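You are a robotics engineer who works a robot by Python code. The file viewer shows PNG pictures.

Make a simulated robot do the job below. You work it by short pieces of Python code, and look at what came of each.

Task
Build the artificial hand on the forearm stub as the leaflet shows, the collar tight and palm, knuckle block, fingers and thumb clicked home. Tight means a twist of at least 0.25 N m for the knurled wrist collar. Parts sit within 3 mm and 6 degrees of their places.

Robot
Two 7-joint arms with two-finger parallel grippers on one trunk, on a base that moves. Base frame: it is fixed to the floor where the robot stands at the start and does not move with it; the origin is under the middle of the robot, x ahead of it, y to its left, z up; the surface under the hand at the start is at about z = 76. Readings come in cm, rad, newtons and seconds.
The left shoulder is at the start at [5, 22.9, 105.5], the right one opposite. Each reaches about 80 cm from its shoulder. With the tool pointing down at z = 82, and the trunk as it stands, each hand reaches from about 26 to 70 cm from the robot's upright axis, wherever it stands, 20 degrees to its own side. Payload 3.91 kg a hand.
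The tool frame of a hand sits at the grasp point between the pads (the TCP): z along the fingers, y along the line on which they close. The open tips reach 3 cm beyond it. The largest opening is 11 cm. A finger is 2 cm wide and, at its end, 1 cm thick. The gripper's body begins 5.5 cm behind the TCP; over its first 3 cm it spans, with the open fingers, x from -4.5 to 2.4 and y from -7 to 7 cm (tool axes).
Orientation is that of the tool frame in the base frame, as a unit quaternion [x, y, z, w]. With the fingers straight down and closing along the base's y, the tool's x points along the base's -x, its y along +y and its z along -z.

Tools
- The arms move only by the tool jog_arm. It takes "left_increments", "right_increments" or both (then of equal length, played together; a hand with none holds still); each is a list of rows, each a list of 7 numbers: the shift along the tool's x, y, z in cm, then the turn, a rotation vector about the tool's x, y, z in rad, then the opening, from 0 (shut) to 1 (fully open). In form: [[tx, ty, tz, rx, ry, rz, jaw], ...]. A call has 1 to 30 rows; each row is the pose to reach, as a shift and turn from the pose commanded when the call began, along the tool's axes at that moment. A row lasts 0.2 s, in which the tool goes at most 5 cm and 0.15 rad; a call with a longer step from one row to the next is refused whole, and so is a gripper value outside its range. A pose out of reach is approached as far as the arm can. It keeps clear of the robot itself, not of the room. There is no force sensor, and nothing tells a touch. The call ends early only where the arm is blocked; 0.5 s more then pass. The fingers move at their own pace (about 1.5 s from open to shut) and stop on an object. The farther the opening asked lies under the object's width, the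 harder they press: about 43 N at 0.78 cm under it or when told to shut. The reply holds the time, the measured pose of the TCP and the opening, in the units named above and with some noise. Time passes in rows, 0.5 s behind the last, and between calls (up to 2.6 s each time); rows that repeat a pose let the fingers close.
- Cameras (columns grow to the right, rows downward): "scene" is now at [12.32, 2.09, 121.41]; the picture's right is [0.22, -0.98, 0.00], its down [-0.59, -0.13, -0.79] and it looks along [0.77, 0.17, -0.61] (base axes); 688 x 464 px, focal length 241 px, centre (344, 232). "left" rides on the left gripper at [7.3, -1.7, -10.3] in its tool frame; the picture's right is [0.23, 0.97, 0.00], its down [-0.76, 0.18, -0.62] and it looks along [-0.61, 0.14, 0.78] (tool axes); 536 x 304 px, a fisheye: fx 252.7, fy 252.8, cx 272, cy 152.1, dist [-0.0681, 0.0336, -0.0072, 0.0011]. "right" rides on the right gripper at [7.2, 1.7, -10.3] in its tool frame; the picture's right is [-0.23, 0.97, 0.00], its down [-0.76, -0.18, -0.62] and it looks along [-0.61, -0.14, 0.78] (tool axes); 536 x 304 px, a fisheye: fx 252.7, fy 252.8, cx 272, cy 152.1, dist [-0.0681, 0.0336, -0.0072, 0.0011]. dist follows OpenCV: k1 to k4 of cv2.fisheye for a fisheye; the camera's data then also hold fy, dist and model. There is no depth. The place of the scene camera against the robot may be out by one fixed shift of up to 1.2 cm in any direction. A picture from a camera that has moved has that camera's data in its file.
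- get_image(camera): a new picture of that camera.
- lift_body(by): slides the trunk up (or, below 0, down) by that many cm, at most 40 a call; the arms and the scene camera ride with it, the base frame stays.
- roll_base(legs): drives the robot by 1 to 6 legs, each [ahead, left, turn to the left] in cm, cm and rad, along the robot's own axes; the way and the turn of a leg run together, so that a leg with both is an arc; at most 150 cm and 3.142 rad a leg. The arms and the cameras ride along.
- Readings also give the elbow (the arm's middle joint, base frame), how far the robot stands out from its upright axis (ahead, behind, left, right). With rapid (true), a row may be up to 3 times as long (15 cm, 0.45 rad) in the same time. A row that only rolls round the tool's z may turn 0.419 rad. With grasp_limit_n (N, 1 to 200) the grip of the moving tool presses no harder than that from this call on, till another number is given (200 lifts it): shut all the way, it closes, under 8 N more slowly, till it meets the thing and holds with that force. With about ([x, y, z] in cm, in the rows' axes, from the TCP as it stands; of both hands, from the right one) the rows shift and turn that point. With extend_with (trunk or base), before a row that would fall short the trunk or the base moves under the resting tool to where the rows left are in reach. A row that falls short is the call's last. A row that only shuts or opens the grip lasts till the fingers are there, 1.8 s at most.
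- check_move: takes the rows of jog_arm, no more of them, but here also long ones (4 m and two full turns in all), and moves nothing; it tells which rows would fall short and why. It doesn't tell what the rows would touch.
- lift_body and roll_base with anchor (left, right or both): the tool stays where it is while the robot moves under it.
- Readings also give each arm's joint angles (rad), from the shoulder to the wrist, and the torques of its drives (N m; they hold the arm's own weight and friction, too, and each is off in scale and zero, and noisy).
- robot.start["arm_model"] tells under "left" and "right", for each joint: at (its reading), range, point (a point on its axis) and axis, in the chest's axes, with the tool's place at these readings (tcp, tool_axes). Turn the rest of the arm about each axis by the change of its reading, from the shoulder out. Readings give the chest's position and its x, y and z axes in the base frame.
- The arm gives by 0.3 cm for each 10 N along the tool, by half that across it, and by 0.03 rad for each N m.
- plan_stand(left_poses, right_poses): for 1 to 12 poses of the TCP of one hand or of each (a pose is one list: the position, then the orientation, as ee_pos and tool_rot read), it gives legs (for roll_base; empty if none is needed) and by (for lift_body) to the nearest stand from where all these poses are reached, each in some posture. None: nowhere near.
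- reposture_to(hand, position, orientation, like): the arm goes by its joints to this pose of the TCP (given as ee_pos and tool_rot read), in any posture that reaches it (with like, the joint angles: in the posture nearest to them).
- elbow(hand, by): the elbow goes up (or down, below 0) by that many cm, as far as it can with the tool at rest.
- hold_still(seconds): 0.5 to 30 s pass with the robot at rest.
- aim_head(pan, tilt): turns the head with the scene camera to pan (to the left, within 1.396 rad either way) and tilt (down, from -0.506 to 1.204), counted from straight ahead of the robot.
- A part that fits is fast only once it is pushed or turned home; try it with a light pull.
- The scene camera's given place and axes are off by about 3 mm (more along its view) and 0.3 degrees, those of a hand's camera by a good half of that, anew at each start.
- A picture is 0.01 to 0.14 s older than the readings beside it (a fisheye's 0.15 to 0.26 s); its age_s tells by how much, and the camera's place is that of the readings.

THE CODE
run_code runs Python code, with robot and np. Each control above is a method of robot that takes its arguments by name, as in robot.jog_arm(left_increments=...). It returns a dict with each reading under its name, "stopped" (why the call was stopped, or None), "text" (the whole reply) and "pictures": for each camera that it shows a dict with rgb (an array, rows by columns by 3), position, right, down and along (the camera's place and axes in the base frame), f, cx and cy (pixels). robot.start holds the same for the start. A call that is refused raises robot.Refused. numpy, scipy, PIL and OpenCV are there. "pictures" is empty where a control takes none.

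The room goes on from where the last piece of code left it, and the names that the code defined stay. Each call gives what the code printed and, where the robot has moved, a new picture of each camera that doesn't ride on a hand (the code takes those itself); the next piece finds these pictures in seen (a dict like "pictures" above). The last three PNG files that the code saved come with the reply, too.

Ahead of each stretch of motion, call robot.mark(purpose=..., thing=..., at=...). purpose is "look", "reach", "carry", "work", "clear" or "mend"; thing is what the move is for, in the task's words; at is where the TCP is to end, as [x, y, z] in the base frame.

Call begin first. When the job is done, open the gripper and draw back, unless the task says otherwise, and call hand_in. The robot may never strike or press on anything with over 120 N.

Request:
begin()

```text
The code runs in /workdir/runs/start0.
clock: 0.0
left_ee_pos: [35.56, 42.3, 105.95]
left_tool_rot: [-0.002, 1.0, 0.0, 0.0]
left_opening: 11.0
left_joint angles: [-0.021, 2.014, 0.318, 1.799, 2.075, -1.73, 0.349]
left_joint torques: [6.19, 9.84, 6.22, -2.78, -0.03, 0.02, 0.03]
left_elbow: [7.28, 50.41, 119.44]
right_ee_pos: [41.58, 3.67, 106.01]
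right_tool_rot: [0.001, 1.0, -0.001, 0.0]
right_opening: 11.0
right_joint angles: [1.78, 0.065, -1.194, 1.405, -1.414, 1.984, -1.73]
right_joint torques: [19.6, 0.8, 7.88, 0.45, 0.11, 0.04, -0.09]
right_elbow: [35.27, -23.2, 112.88]
trunk travel left (down, up): [-27.5, 22.8]
robot x, y, heading: [-0.1, 0.01, -0.001]
stands out: [46.0, 29.5, 57.6, 29.5]
chest position: [0.03, 0.12, 105.43]
chest axes: [[1.0, 0.0, 0.0], [0.0, 1.0, 0.0], [0.0, 0.0, 1.0]]
head pan, tilt: [0.218, 0.654]
at 0 s; pictures: scene
```

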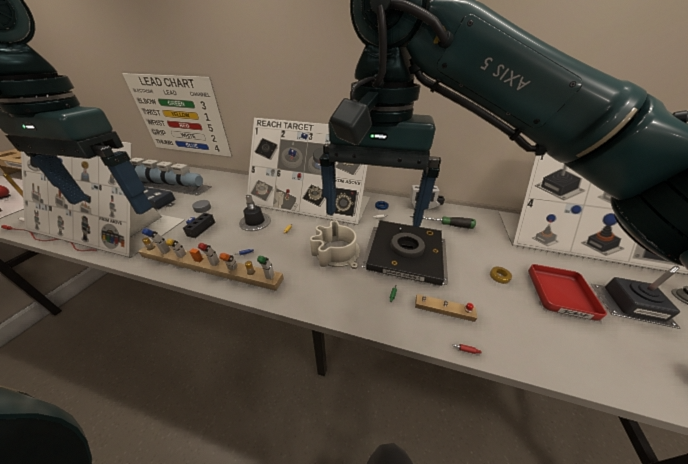

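```python
from PIL import Image
import cv2, json
print(robot.start.keys())
print(robot.start['arm_model'])
def save(p,name,scale=2,crop=None):
    a=p['rgb'] if isinstance(p,dict) else p
    if crop: a=a[crop[1]:crop[3],crop[0]:crop[2]]
    a=cv2.resize(a,None,fx=scale,fy=scale,interpolation=cv2.INTER_CUBIC)
    Image.fromarray(a).save(name)
r=robot.get_image(camera='scene'); print(r.keys()); S0=r['pictures']['scene']; print({k:v for k,v in S0.items() if k!='rgb'})
L0=robot.get_image(camera='left')['pictures']['left']
R0=robot.get_image(camera='right')['pictures']['right']
print({k:v for k,v in L0.items() if k!='rgb'})
save(S0,'s.png',4,(0,60,340,320)); save(L0,'l.png',2.5); save(R0,'r.png',2.5)
```

```text
dict_keys(['stopped', 'text', 'clock', 'left_ee_pos', 'left_tool_rot', 'left_opening', 'left_joint angles', 'left_joint torques', 'left_elbow', 'right_ee_pos', 'right_tool_rot', 'right_opening', 'right_joint angles', 'right_joint torques', 'right_elbow', 'trunk travel left (down, up)', 'robot x, y, heading', 'stands out', 'chest position', 'chest axes', 'head pan, tilt', 'pictures', 'arm_model'])
{'left': {'at': [-0.02077, 2.01376, 0.31782, 1.80013, 2.07467, -1.72962, 0.34854], 'range': [[-1.15192, 2.96706], [-0.40143, 2.56563], [-2.56563, 2.56563], [0.03491, 2.51327], [-2.86234, 2.86234], [-2.00713, 2.00713], [-3.00197, 3.00197]], 'point': [[5.0, 16.46, 0.0], [5.0, 22.9, 0.0], [5.08, 31.3, 3.99], [7.19, 50.64, 13.81], [16.55, 49.11, 16.28], [35.49, 42.26, 19.51], [35.5, 42.26, 14.01]], 'axis': [[0.0, -1.0, 0.0], [0.9998, 0.0, -0.0208], [-0.0089, -0.9035, -0.4285], [0.2946, 0.4071, -0.8645], [-0.9285, 0.3359, -0.1583], [-0.3401, -0.9404, -0.0002], [-0.0002, -0.0002, 1.0]], 'slides': [False, False, False, False, False, False, False], 'tcp': [35.5, 42.27, 0.51], 'tool_axes':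 [[-1.0, -0.0014, -0.0002], [-0.0014, 1.0, 0.0002], [0.0002, 0.0002, -1.0]]}, 'right': {'at': [1.78058, 0.06475, -1.1945, 1.40412, -1.41372, 1.98357, -1.72892], 'range': [[-1.15192, 2.96706], [-0.40143, 2.56563], [-2.56563, 2.56563], [0.03491, 2.51327], [-2.86234, 2.86234], [-2.00713, 2.00713], [-3.00197, 3.00197]], 'point': [[5.0, -16.46, 0.0], [5.0, -22.9, 0.0], [14.08, -23.5, 1.93], [35.22, -23.05, 7.18], [38.54, -14.8, 11.32], [41.49, 3.65, 19.51], [41.49, 3.65, 14.01]], 'axis': [[0.0, -1.0, 0.0], [0.2082, 0.0, -0.9781], [0.976, -0.0647, 0.2078], [-0.2169, -0.3667, 0.9047], [0.1445, 0.9045, 0.4012], [-0.9875, 0.1577, 0.0], [0.0, 0.0, -1.0]], 'slides': [False, False, False, False, False, False, False], 'tcp': [41.49, 3.65, 0.51], 'tool_axes': [[-1.0, 0.0002, 0.0], [0.0002, 1.0, 0.0], [0.0, 0.0, -1.0]]}}
dict_keys(['stopped', 'text', 'taken', 'pictures'])
{'position': array([ 12.32,   2.09, 121.41]), 'right': array([ 0.2172, -0.9761,  0.    ]), 'down': array([-0.5938, -0.1321, -0.7937]), 'along': array([ 0.7748,  0.1724, -0.6083]), 'f': 240.7, 'cx': 344.0, 'cy': 232.0, 'age_s': 0.023}
{'position': array([ 28.21,  40.53, 116.36]), 'right': array([-0.2281,  0.9736,  0.0011]), 'down': array([0.7611, 0.1776, 0.624 ]), 'along': array([ 0.6073,  0.1432, -0.7814]), 'f': 252.7, 'cx': 272.0, 'cy': 152.1, 'fy': 252.8, 'dist': array([-0.0681,  0.0336, -0.0072,  0.0011]), 'model': 'fisheye', 'age_s': 0.234}
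at 0 s; pictures: s.png, l.png, r.png
```

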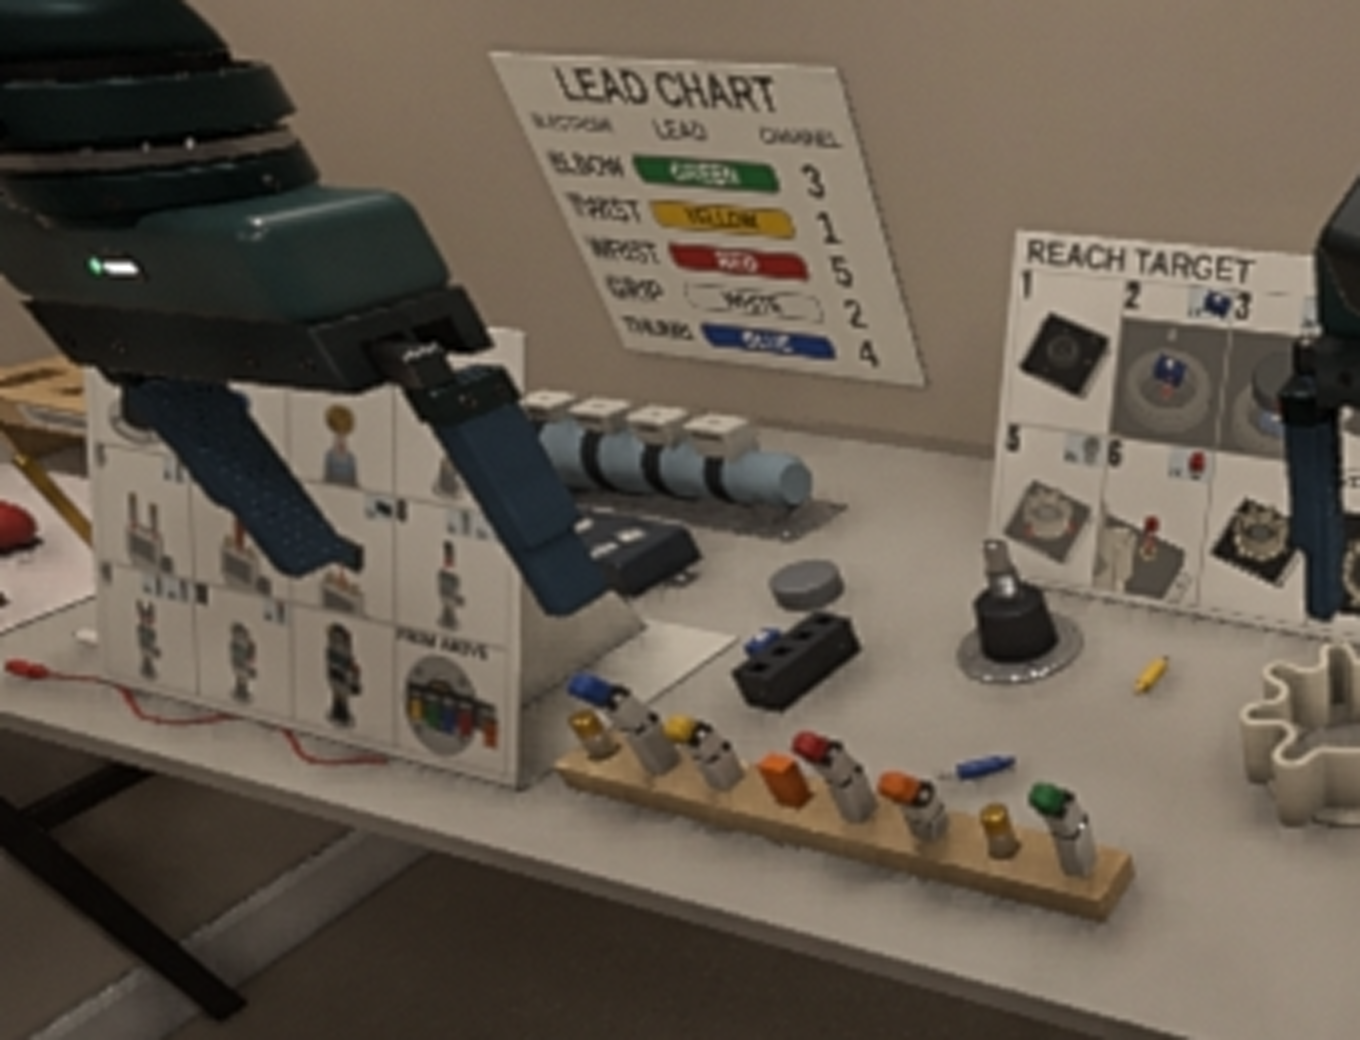

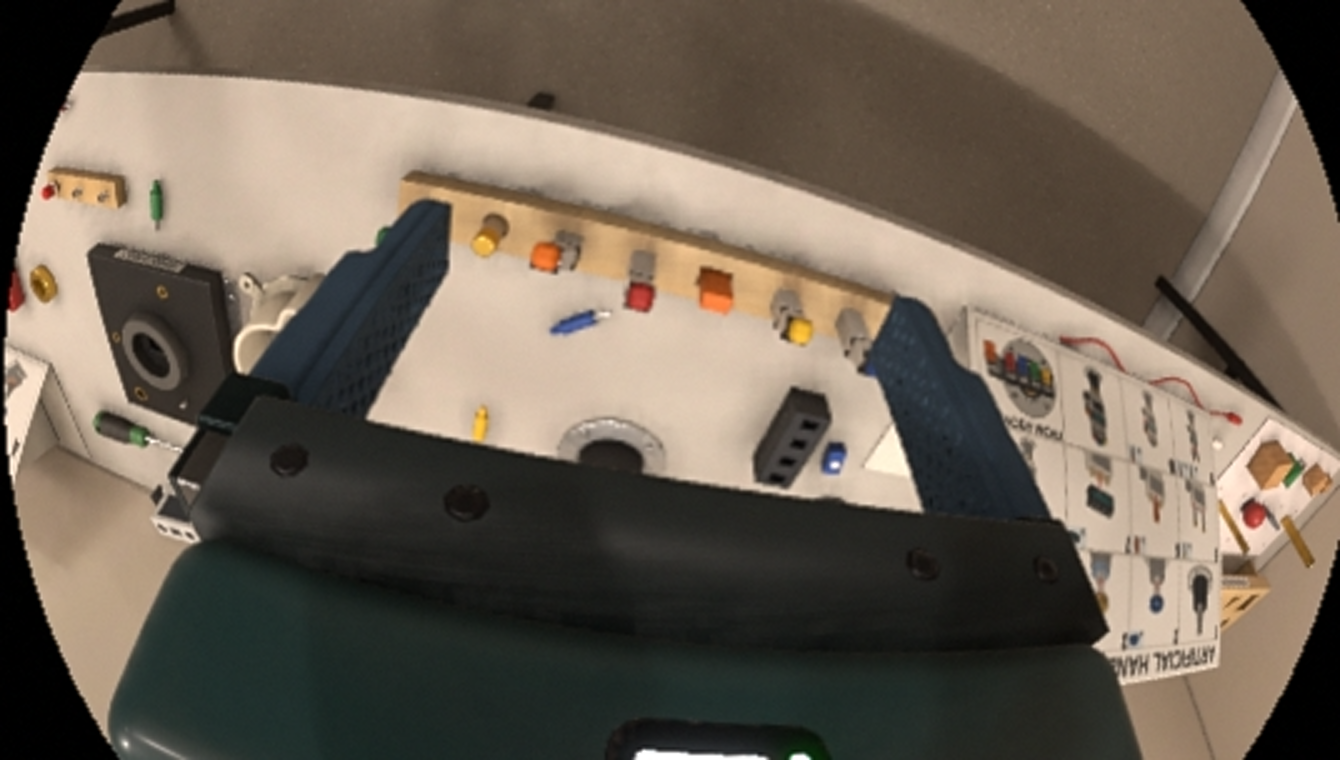

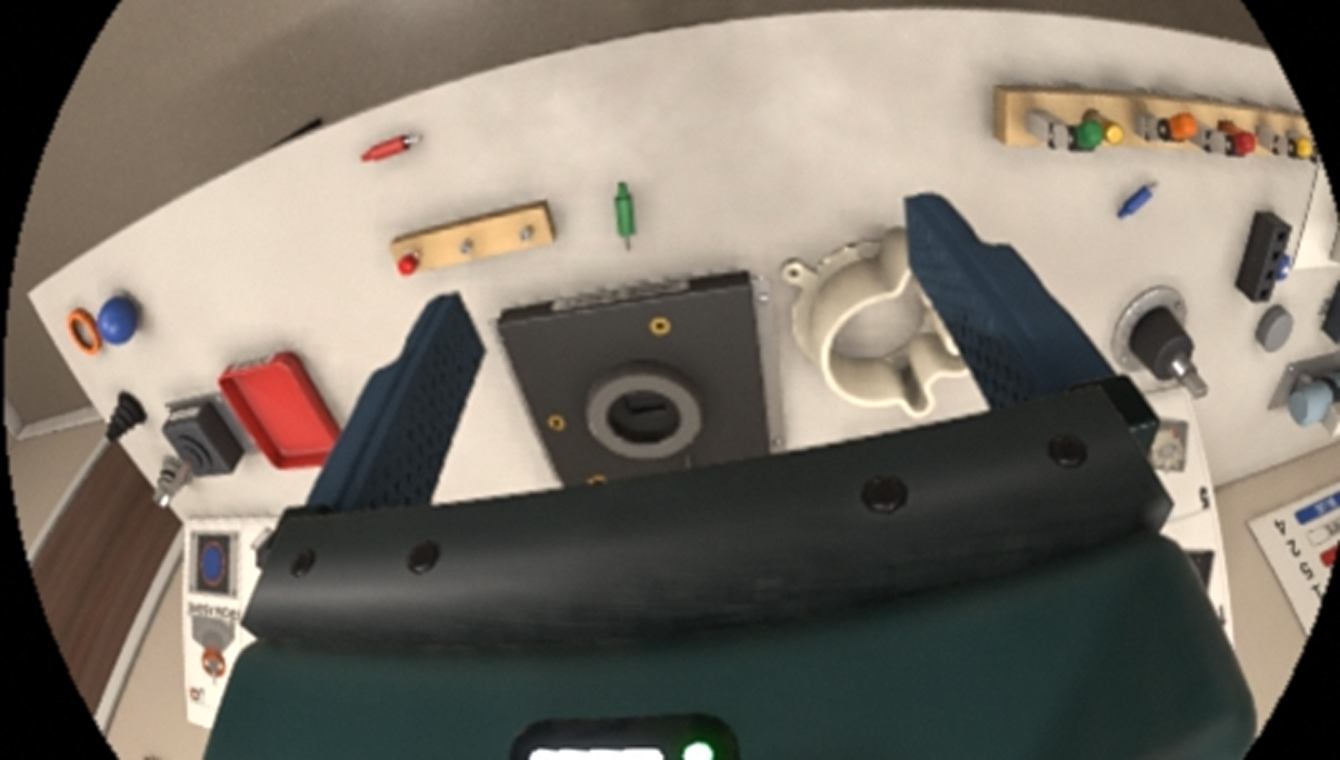

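```python
from scipy.spatial.transform import Rotation as Rot
from scipy.optimize import least_squares
np.set_printoptions(precision=2,suppress=True,linewidth=150)
def ray(p,u,v):
    if p.get('model')=='fisheye':
        x=(u-p['cx'])/p['f']; y=(v-p['cy'])/p['fy']; rd=np.hypot(x,y); k=p['dist']; th=rd
        for _ in range(20):
            f=th*(1+k[0]*th**2+k[1]*th**4+k[2]*th**6+k[3]*th**8)-rd
            df=1+3*k[0]*th**2+5*k[1]*th**4+7*k[2]*th**6+9*k[3]*th**8
            th-=f/df
        s=np.sin(th)/max(rd,1e-9); c=np.array([x*s,y*s,np.cos(th)])
    else:
        c=np.array([(u-p['cx'])/p['f'],(v-p['cy'])/p['f'],1.])
    d=c[0]*np.array(p['right'])+c[1]*np.array(p['down'])+c[2]*np.array(p['along'])
    return d/np.linalg.norm(d)
def proj(p,X):
    X=np.asarray(X,float); d=X-np.array(p['position'])
    x=d@np.array(p['right']); y=d@np.array(p['down']); z=d@np.array(p['along'])
    if p.get('model')=='fisheye':
        r=np.hypot(x,y); th=np.arctan2(r,z); k=p['dist']
        td=th*(1+k[0]*th**2+k[1]*th**4+k[2]*th**6+k[3]*th**8)
        s=td/np.maximum(r,1e-9)
        return np.stack([p['cx']+p['f']*x*s,p['cy']+p['fy']*y*s],-1)
    return np.stack([p['cx']+p['f']*x/z,p['cy']+p['f']*y/z],-1)
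def onz(p,u,v,z=76):
    d=ray(p,u,v); o=np.array(p['position']); return o+d*(z-o[2])/d[2]
def tri(obs):
    A=np.zeros((3,3)); b=np.zeros(3)
    for p,u,v in obs:
        d=ray(p,u,v); M=np.eye(3)-np.outer(d,d); A+=M; b+=M@np.array(p['position'])
    X=np.linalg.solve(A,b)
    return X,[np.round(proj(p,X)-[u,v],1).tolist() for p,u,v in obs]
def sc(u,v): return ((u+.5)/4-.5,(v+.5)/4-.5+60)
def hc(u,v): return ((u+.5)/2.5-.5,(v+.5)/2.5-.5)
for n,(u,v) in dict(stub=(1020,648),rackR=(1108,915),rackL=(560,782),leafR=(518,787),leafL=(100,680),palm=(800,690),collar=(806,595),blue=(762,645),edge1=(0,712),edge2=(1180,1035)).items():
    print(n,onz(S0,*sc(u,v)))
print('leaf top R',tri([(S0,*sc(522,330)),(L0,*hc(1120,685))]))
print('leaf bot R',tri([(S0,*sc(518,787)),(L0,*hc(968,308))]))
print('red tip',tri([(S0,*sc(812,745)),(L0,*hc(640,297)),(R0,*hc(1243,143))]))
print('yellow tip',tri([(S0,*sc(680,728)),(L0,*hc(799,331)),(R0,*hc(1303,147))]))
print('orange tip',tri([(S0,*sc(897,787)),(L0,*hc(545,257)),(R0,*hc(1183,125))]))
print('green tip',tri([(S0,*sc(1047,798)),(R0,*hc(1089,133))]))
print('stub tip',tri([(S0,*sc(994,543)),(R0,*hc(1200,390))]))
print('blue pin',tri([(S0,*sc(985,768)),(L0,*hc(577,322)),(R0,*hc(1135,203))]))
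```

```text
stub [69.25 44.85 76.  ]
rackR [45.19 25.8  76.  ]
rackL [47.7  67.66 76.  ]
leafR [46.66 70.03 76.  ]
leafL [ 49.56 113.17  76.  ]
palm [60.38 58.62 76.  ]
collar [72.61 67.57 76.  ]
blue [65.02 65.84 76.  ]
edge1 [ 44.93 115.52  76.  ]
edge2 [38.61 18.63 76.  ]
leaf top R (array([-542.93, -743.14,  338.72]), [[2.5, 0.8], [-796.0, -548.5]])
leaf bot R (array([46.02, 68.21, 77.21]), [[1.0, -0.7], [0.8, -1.0]])
red tip (array([46.61, 42.69, 85.29]), [[1.9, -1.1], [1.4, -1.4], [0.6, -0.7]])
yellow tip (array([47.38, 52.85, 84.14]), [[2.1, -1.2], [1.5, -1.4], [0.3, -0.7]])
orange tip (array([45.66, 36.85, 84.18]), [[2.2, -1.6], [1.6, -2.1], [0.7, -0.8]])
green tip (array([46.31, 28.41, 83.88]), [[0.6, 0.3], [0.9, 0.1]])
stub tip (array([71.22, 45.97, 84.38]), [[0.4, 0.5], [0.6, 0.4]])
blue pin (array([55.1 , 39.  , 76.71]), [[1.7, -0.9], [0.9, -0.5], [0.7, -1.1]])
at 0 s; pictures: none, as the robot has not moved
```

```python
print('leg foot',onz(S0,322,375,0),'left X leg',onz(S0,58,312,0), onz(S0,395,445,20))
print(tri([(S0,*sc(100,680)),(L0,*hc(1215,420))]))
print(tri([(S0,*sc(85,365)),(L0,*hc(1218,668))]))
a=L0['rgb'][110:285,375:536]; a=cv2.resize(a,None,fx=6,fy=6,interpolation=cv2.INTER_CUBIC)[::-1,::-1]
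Image.fromarray(a).save('l.png')
save(S0,'s.png',2)
save(R0,'r.png',6,(400,20,536,200))
```

```text
leg foot [57.54 22.68  0.  ] left X leg [ 56.78 181.44   0.  ] [35.17 -9.62 20.  ]
(array([ 51.84, 119.63,  73.32]), [[0.5, -0.1], [0.2, -0.1]])
(array([ 26.3 ,  35.21, 115.72]), [[-29.3, -17.0], [-617.5, -352.4]])
at 0 s; pictures: l.png, s.png, r.png
```

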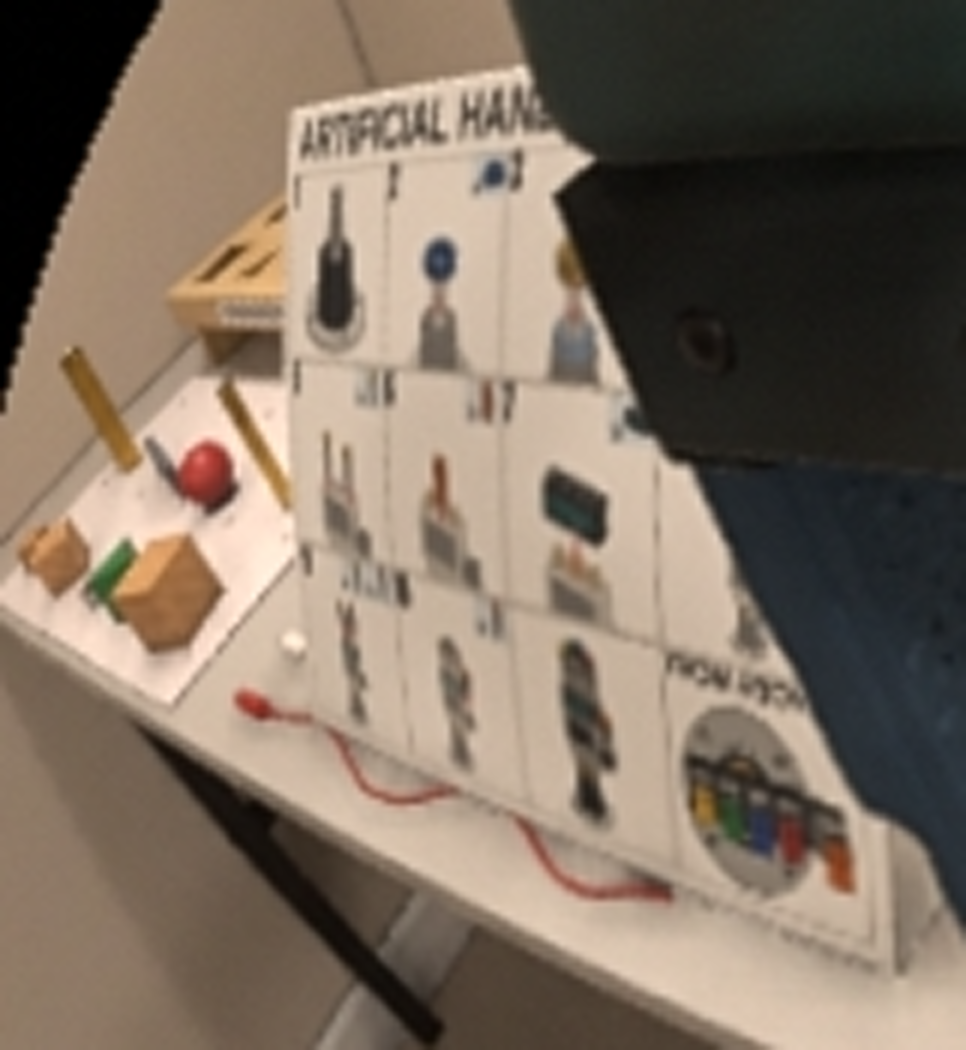

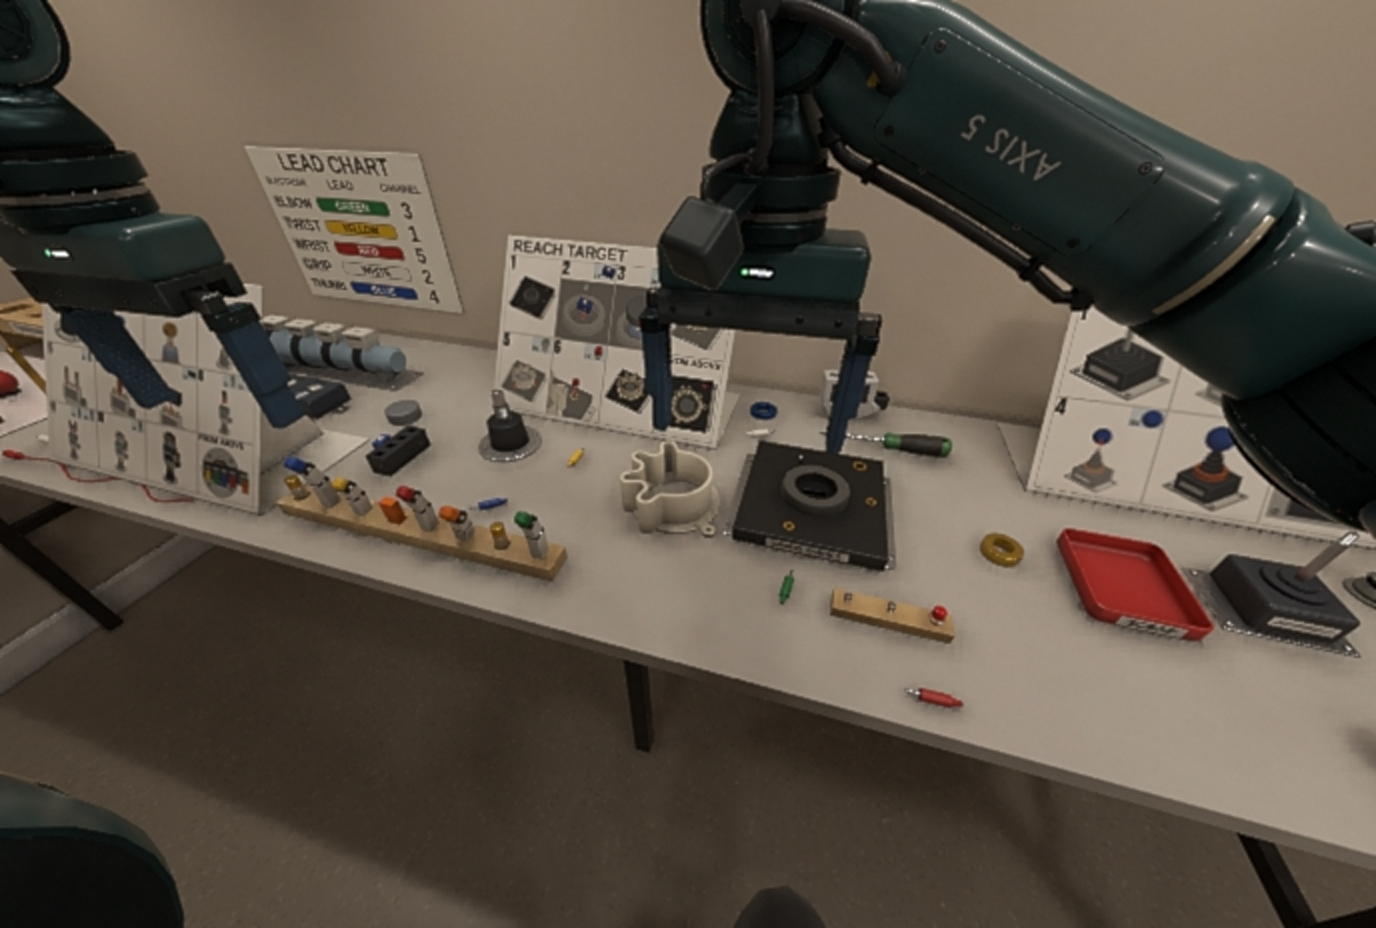

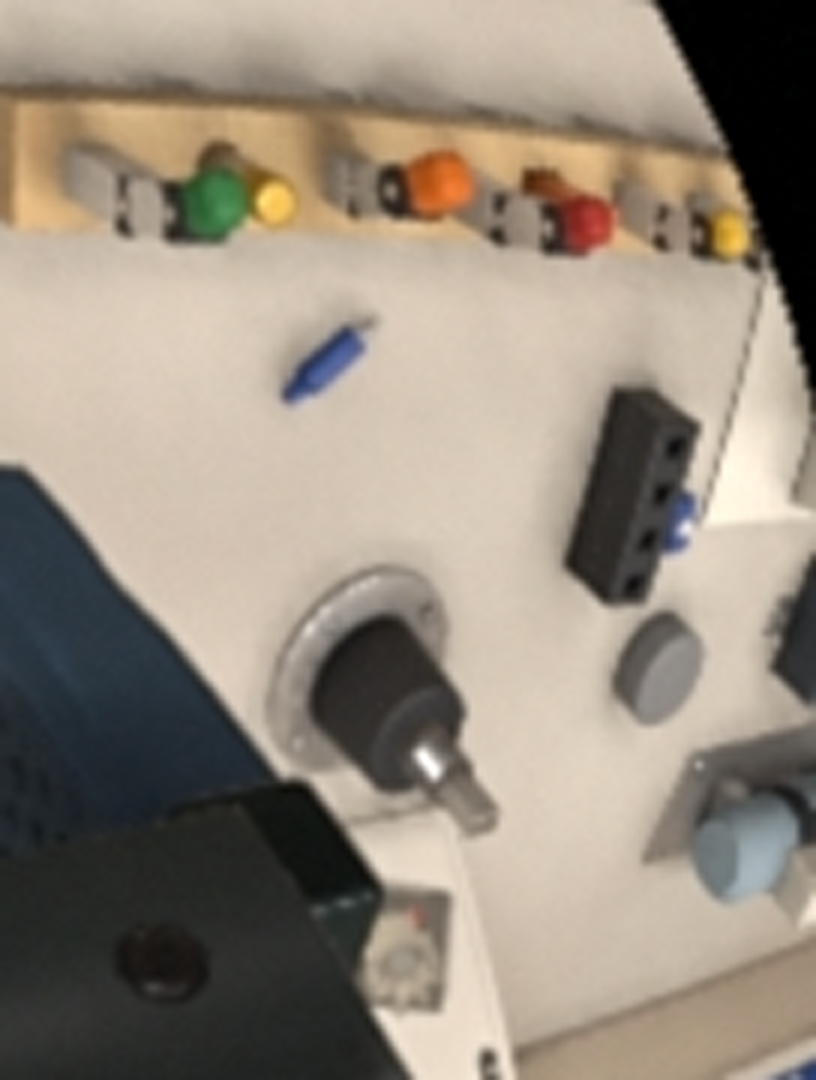

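```python
for n,(u,v,z) in dict(ring=(381.5,205,76.5),collar=(501,274,77),palm=(424,208,76),edgeA=(318,325,76),edgeB=(680,432,76),leafRT_l=(247,207,76),leafRT_r=(358,224,76),wall=(230,171,76),wall2=(480,208,76)).items():
    print(n,onz(S0,u,v,z))
print('collar',tri([(S0,501,274),(L0,*hc(41,284))]))
save(S0,'s.png',8,(360,160,530,300))
save(L0,'l.png',8,(0,90,130,230))
```

```text
ring [88.02  5.13 76.5 ]
collar [ 60.66 -26.89  77.  ]
palm [90.09 -9.83 76.  ]
edgeA [38.22 13.35 76.  ]
edgeB [ 33.26 -44.47  76.  ]
leafRT_l [76.99 52.13 76.  ]
leafRT_r [75.31 11.46 76.  ]
wall [104.04  76.61  76.  ]
wall2 [ 94.42 -29.31  76.  ]
collar (array([ 60.85, -26.91,  77.36]), [[0.4, -1.6], [0.5, -1.3]])
at 0 s; pictures: s.png, l.png
```

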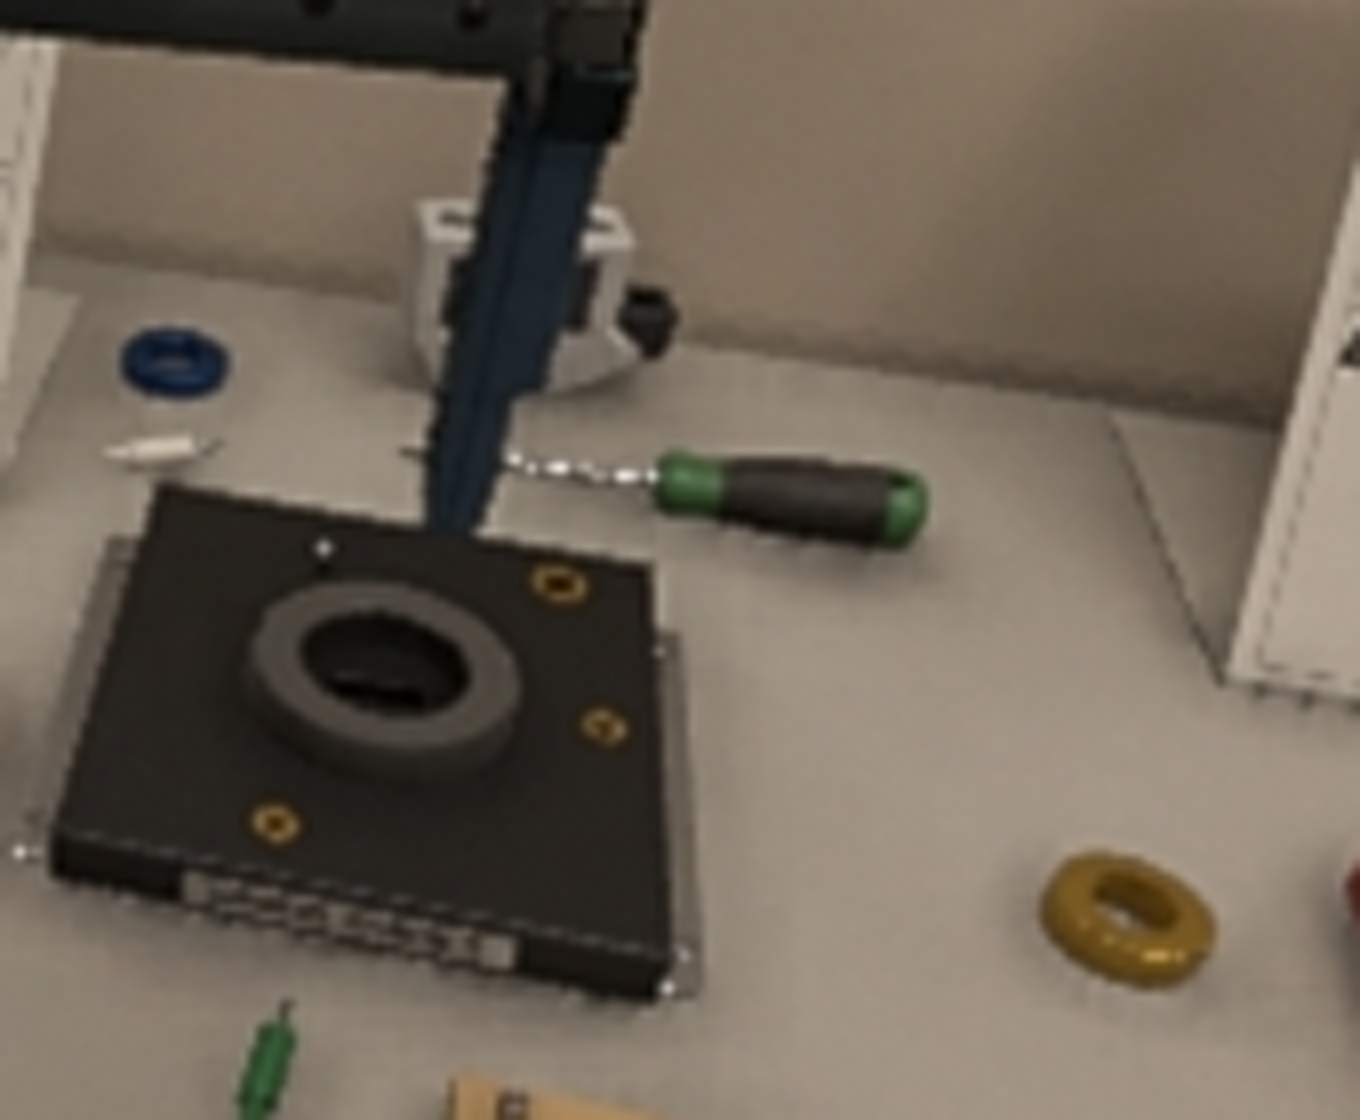

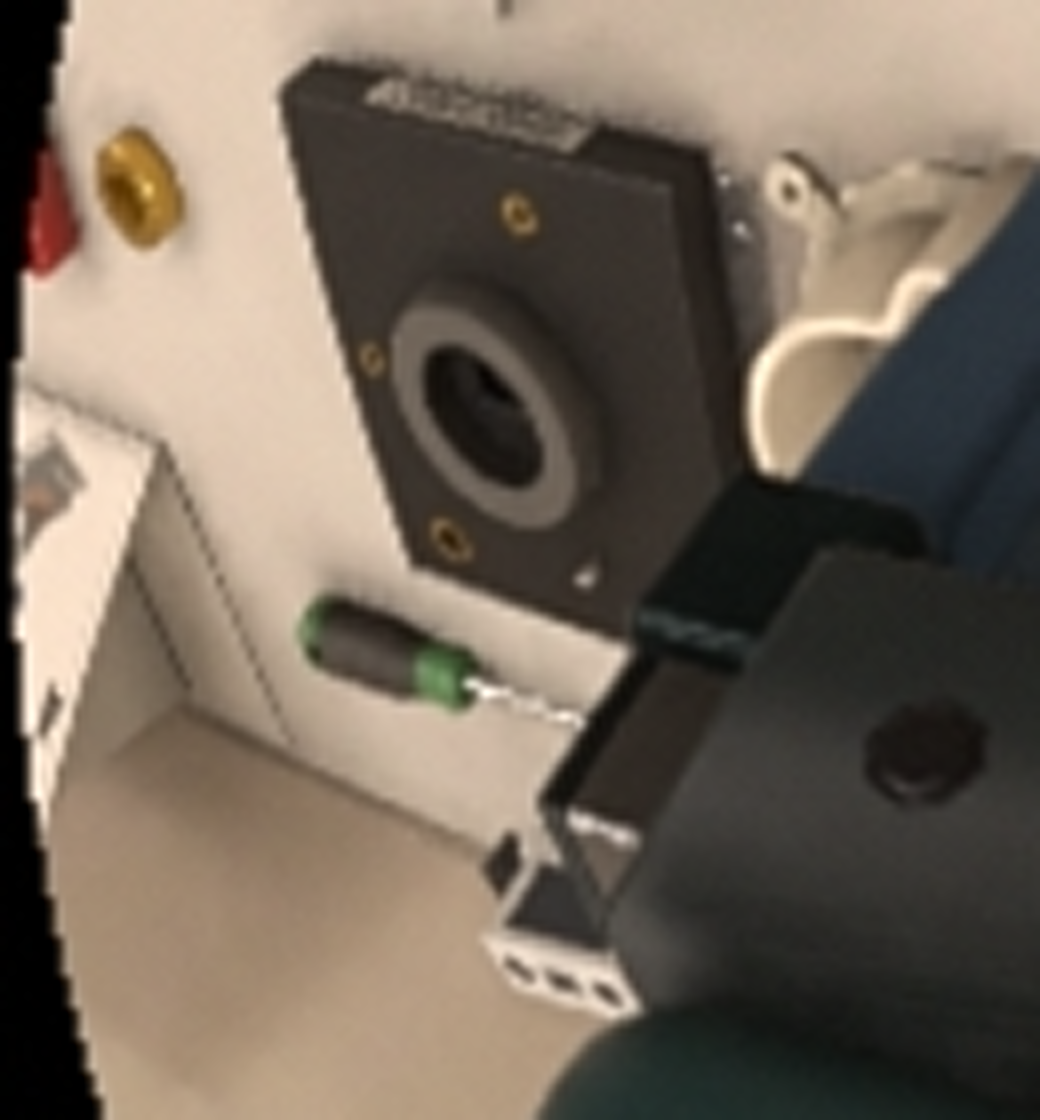

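```python
def Rdown(yaw=0,tilt=0,roll=0):
    # tool down, closing along y; tilt>0 points fingers toward heading 'yaw'; roll: about tool z after
    R0_=np.array([[-1,0,0],[0,1,0],[0,0,-1.]])
    return Rot.from_euler('z',yaw,degrees=True).as_matrix()@Rot.from_euler('y',-tilt,degrees=True).as_matrix()@R0_@Rot.from_euler('z',roll,degrees=True).as_matrix()
def pose(p,R): return list(map(float,p))+Rot.from_matrix(R).as_quat().tolist()
print(Rdown(0,45))
for nm,kw in [('palm v',dict(right_poses=[pose([90,-10,82],Rdown(0,0))])),('palm 30',dict(right_poses=[pose([90,-10,82],Rdown(0,30))])),
   ('ring v',dict(right_poses=[pose([88,5,79],Rdown(0,0))])),('ring v L',dict(left_poses=[pose([88,5,79],Rdown(0,0))])),
   ('stub L',dict(left_poses=[pose([70,45,84],Rdown(0,0)),pose([70,45,108],Rdown(0,0))])),
   ('leaf',dict(left_poses=[pose([40,87,98],Rdown(0,45))]))]:
    try:
        r=robot.plan_stand(**kw); print(nm,r['text'] if r else r)
    except Exception as e: print(nm,e)
# leaflet plane
b0=np.array([46.3,69,76]); b1=onz(L0,*hc(1215,420)); print(b1)
for t in (10,15,20):
    u=(b1-b0)/np.linalg.norm(b1-b0); h=np.array([u[1],-u[0],0]); up=np.cos(np.radians(t))*np.array([0,0,1])+np.sin(np.radians(t))*h; n=np.cross(u,up)
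    for p,uv in ((L0,hc(1218,668)),(S0,sc(522,330))):
        d=ray(p,*uv); o=p['position']; print(t,o+d*((b0-o)@n)/(d@n))
```

```text
[[-0.71  0.    0.71]
 [ 0.    1.    0.  ]
 [-0.71  0.   -0.71]]
palm v legs: [[15.0, 0.0, 0.0], [0.0, 0.0, 1.047]]
by: 0.0
palm 30 legs: [[22.5, 22.5, 0.0], [0.0, 0.0, 0.262]]
by: 0.0
ring v legs: [[15.0, 7.5, 0.0], [0.0, 0.0, 1.047]]
by: 0.0
ring v L legs: [[15.0, 0.0, 0.0], [0.0, 0.0, -1.047]]
by: 0.0
stub L legs: [[22.5, 15.0, 0.0]]
by: 0.0
leaf legs: [[0.0, 22.5, 0.0]]
by: 0.0
[ 50.44 114.62  76.  ]
10 [ 53.58  88.82 106.95]
10 [ 50.33  53.61 106.65]
15 [ 56.65  94.67 105.82]
15 [ 53.2   57.5  105.54]
20 [ 59.64 100.35 104.71]
20 [ 56.    61.29 104.45]
at 0 s; pictures: scene
```

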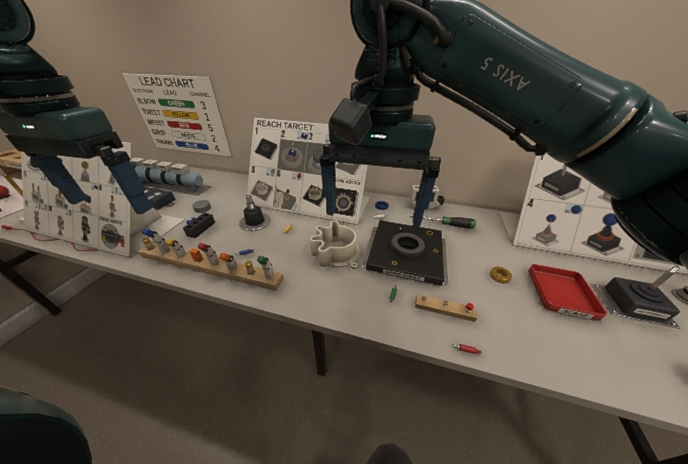

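```python
for nm,kw in [('all R',dict(right_poses=[pose([90,-10,83],Rdown(0,0)),pose([88,5,79],Rdown(0,0)),pose([61,-27,79],Rdown(0,0)),pose([70,45,84],Rdown(0,0)),pose([70,45,108],Rdown(0,0)),pose([60,58,80],Rdown(0,0)),pose([47,62,82],Rdown(0,0)),pose([46,28,82],Rdown(0,0))])),
  ('R+L',dict(right_poses=[pose([90,-10,83],Rdown(0,0)),pose([88,5,79],Rdown(0,0)),pose([61,-27,79],Rdown(0,0)),pose([70,45,84],Rdown(0,0))],left_poses=[pose([40,87,98],Rdown(0,45))])),
  ('R far',dict(right_poses=[pose([88,5,79],Rdown(0,0)),pose([70,45,84],Rdown(0,0))])),
  ('R far2',dict(right_poses=[pose([95,25,79],Rdown(0,0))])),
  ('R far3',dict(right_poses=[pose([100,25,79],Rdown(0,0))])),
  ('R far4',dict(right_poses=[pose([105,25,79],Rdown(0,0))])),
  ('both',dict(right_poses=[pose([82,2,79],Rdown(0,0))],left_poses=[pose([85,48,79],Rdown(0,0))])),
  ('both2',dict(right_poses=[pose([88,2,79],Rdown(0,0))],left_poses=[pose([91,48,79],Rdown(0,0))])),
  ]:
    try:
        r=robot.plan_stand(**kw); print(nm,r['text'] if r else r)
    except Exception as e: print(nm,e)
for t in (25,28,30,33):
    u=(b1-b0)/np.linalg.norm(b1-b0); h=np.array([u[1],-u[0],0]); up=np.cos(np.radians(t))*np.array([0,0,1])+np.sin(np.radians(t))*h; n=np.cross(u,up)
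    for p,uv in ((L0,hc(1218,668)),(S0,sc(522,330))):
        d=ray(p,*uv); o=p['position']; print(t,o+d*((b0-o)@n)/(d@n))
```

```text
all R legs: [[15.0, 0.0, 0.0], [0.0, 0.0, 1.571]]
by: 0.0
R+L legs: [[22.5, 22.5, 0.0], [0.0, 0.0, 0.262]]
by: 0.0
R far legs: [[15.0, 15.0, 0.0], [0.0, 0.0, 1.047]]
by: 0.0
R far2 legs: [[22.5, 15.0, 0.0], [0.0, 0.0, 1.571]]
by: -20.0
R far3 legs: [[22.5, 15.0, 0.0], [0.0, 0.0, 1.571]]
by: -20.0
R far4 legs: None
by: None
both legs: [[22.5, 22.5, 0.0]]
by: -10.0
both2 legs: None
by: None
25 [ 62.59 105.96 103.62]
25 [ 58.76  65.03 103.38]
28 [ 64.36 109.33 102.96]
28 [ 60.42  67.28 102.74]
30 [ 65.54 111.59 102.52]
30 [ 61.53  68.79 102.31]
33 [ 67.34 115.   101.86]
33 [ 63.21  71.07 101.65]
at 0 s; pictures: scene
```

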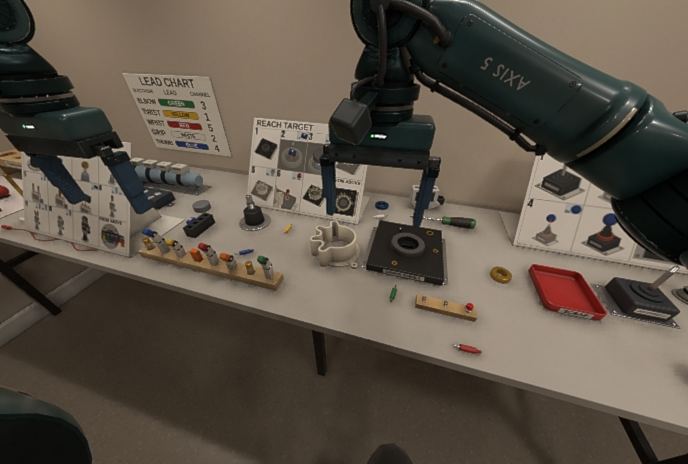

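```python
robot.mark(purpose='reach',thing='work stand before the forearm stub',at=[61.2,36.8,106])
r=robot.roll_base(legs=[[0,0,0.262],[27.0,16.0,0]])
print(r['text'])
last=r
S1=robot.get_image(camera='scene')['pictures']['scene']
L1=robot.get_image(camera='left')['pictures']['left']
R1=robot.get_image(camera='right')['pictures']['right']
save(S1,'s.png',2); save(L1,'l.png',2.5); save(R1,'r.png',2.5)
```

```text
clock: 3.2
left_ee_pos: [44.42, 72.1, 105.96]
left_tool_rot: [-0.132, 0.991, 0.0, 0.001]
left_opening: 11.0
left_joint angles: [-0.021, 2.014, 0.318, 1.799, 2.075, -1.73, 0.349]
left_joint torques: [6.37, 9.36, 6.24, -2.79, -0.01, 0.03, 0.01]
left_elbow: [14.83, 72.77, 119.06]
right_ee_pos: [60.27, 36.44, 106.03]
right_tool_rot: [-0.132, 0.991, 0.0, 0.0]
right_opening: 11.0
right_joint angles: [1.78, 0.065, -1.194, 1.405, -1.414, 1.984, -1.73]
right_joint torques: [19.56, 0.93, 7.74, 0.31, 0.11, 0.05, -0.08]
right_elbow: [61.28, 8.87, 112.62]
trunk travel left (down, up): [-27.5, 22.8]
robot x, y, heading: [21.06, 22.08, 0.261]
stands out: [46.0, 29.5, 57.6, 29.5]
chest position: [21.12, 21.97, 105.4]
chest axes: [[0.9654, 0.2609, -0.0002], [-0.2609, 0.9654, -0.0002], [0.0002, 0.0002, 1.0]]
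head pan, tilt: [0.218, 0.654]
at 3 s; pictures: scene, s.png, l.png, r.png
```

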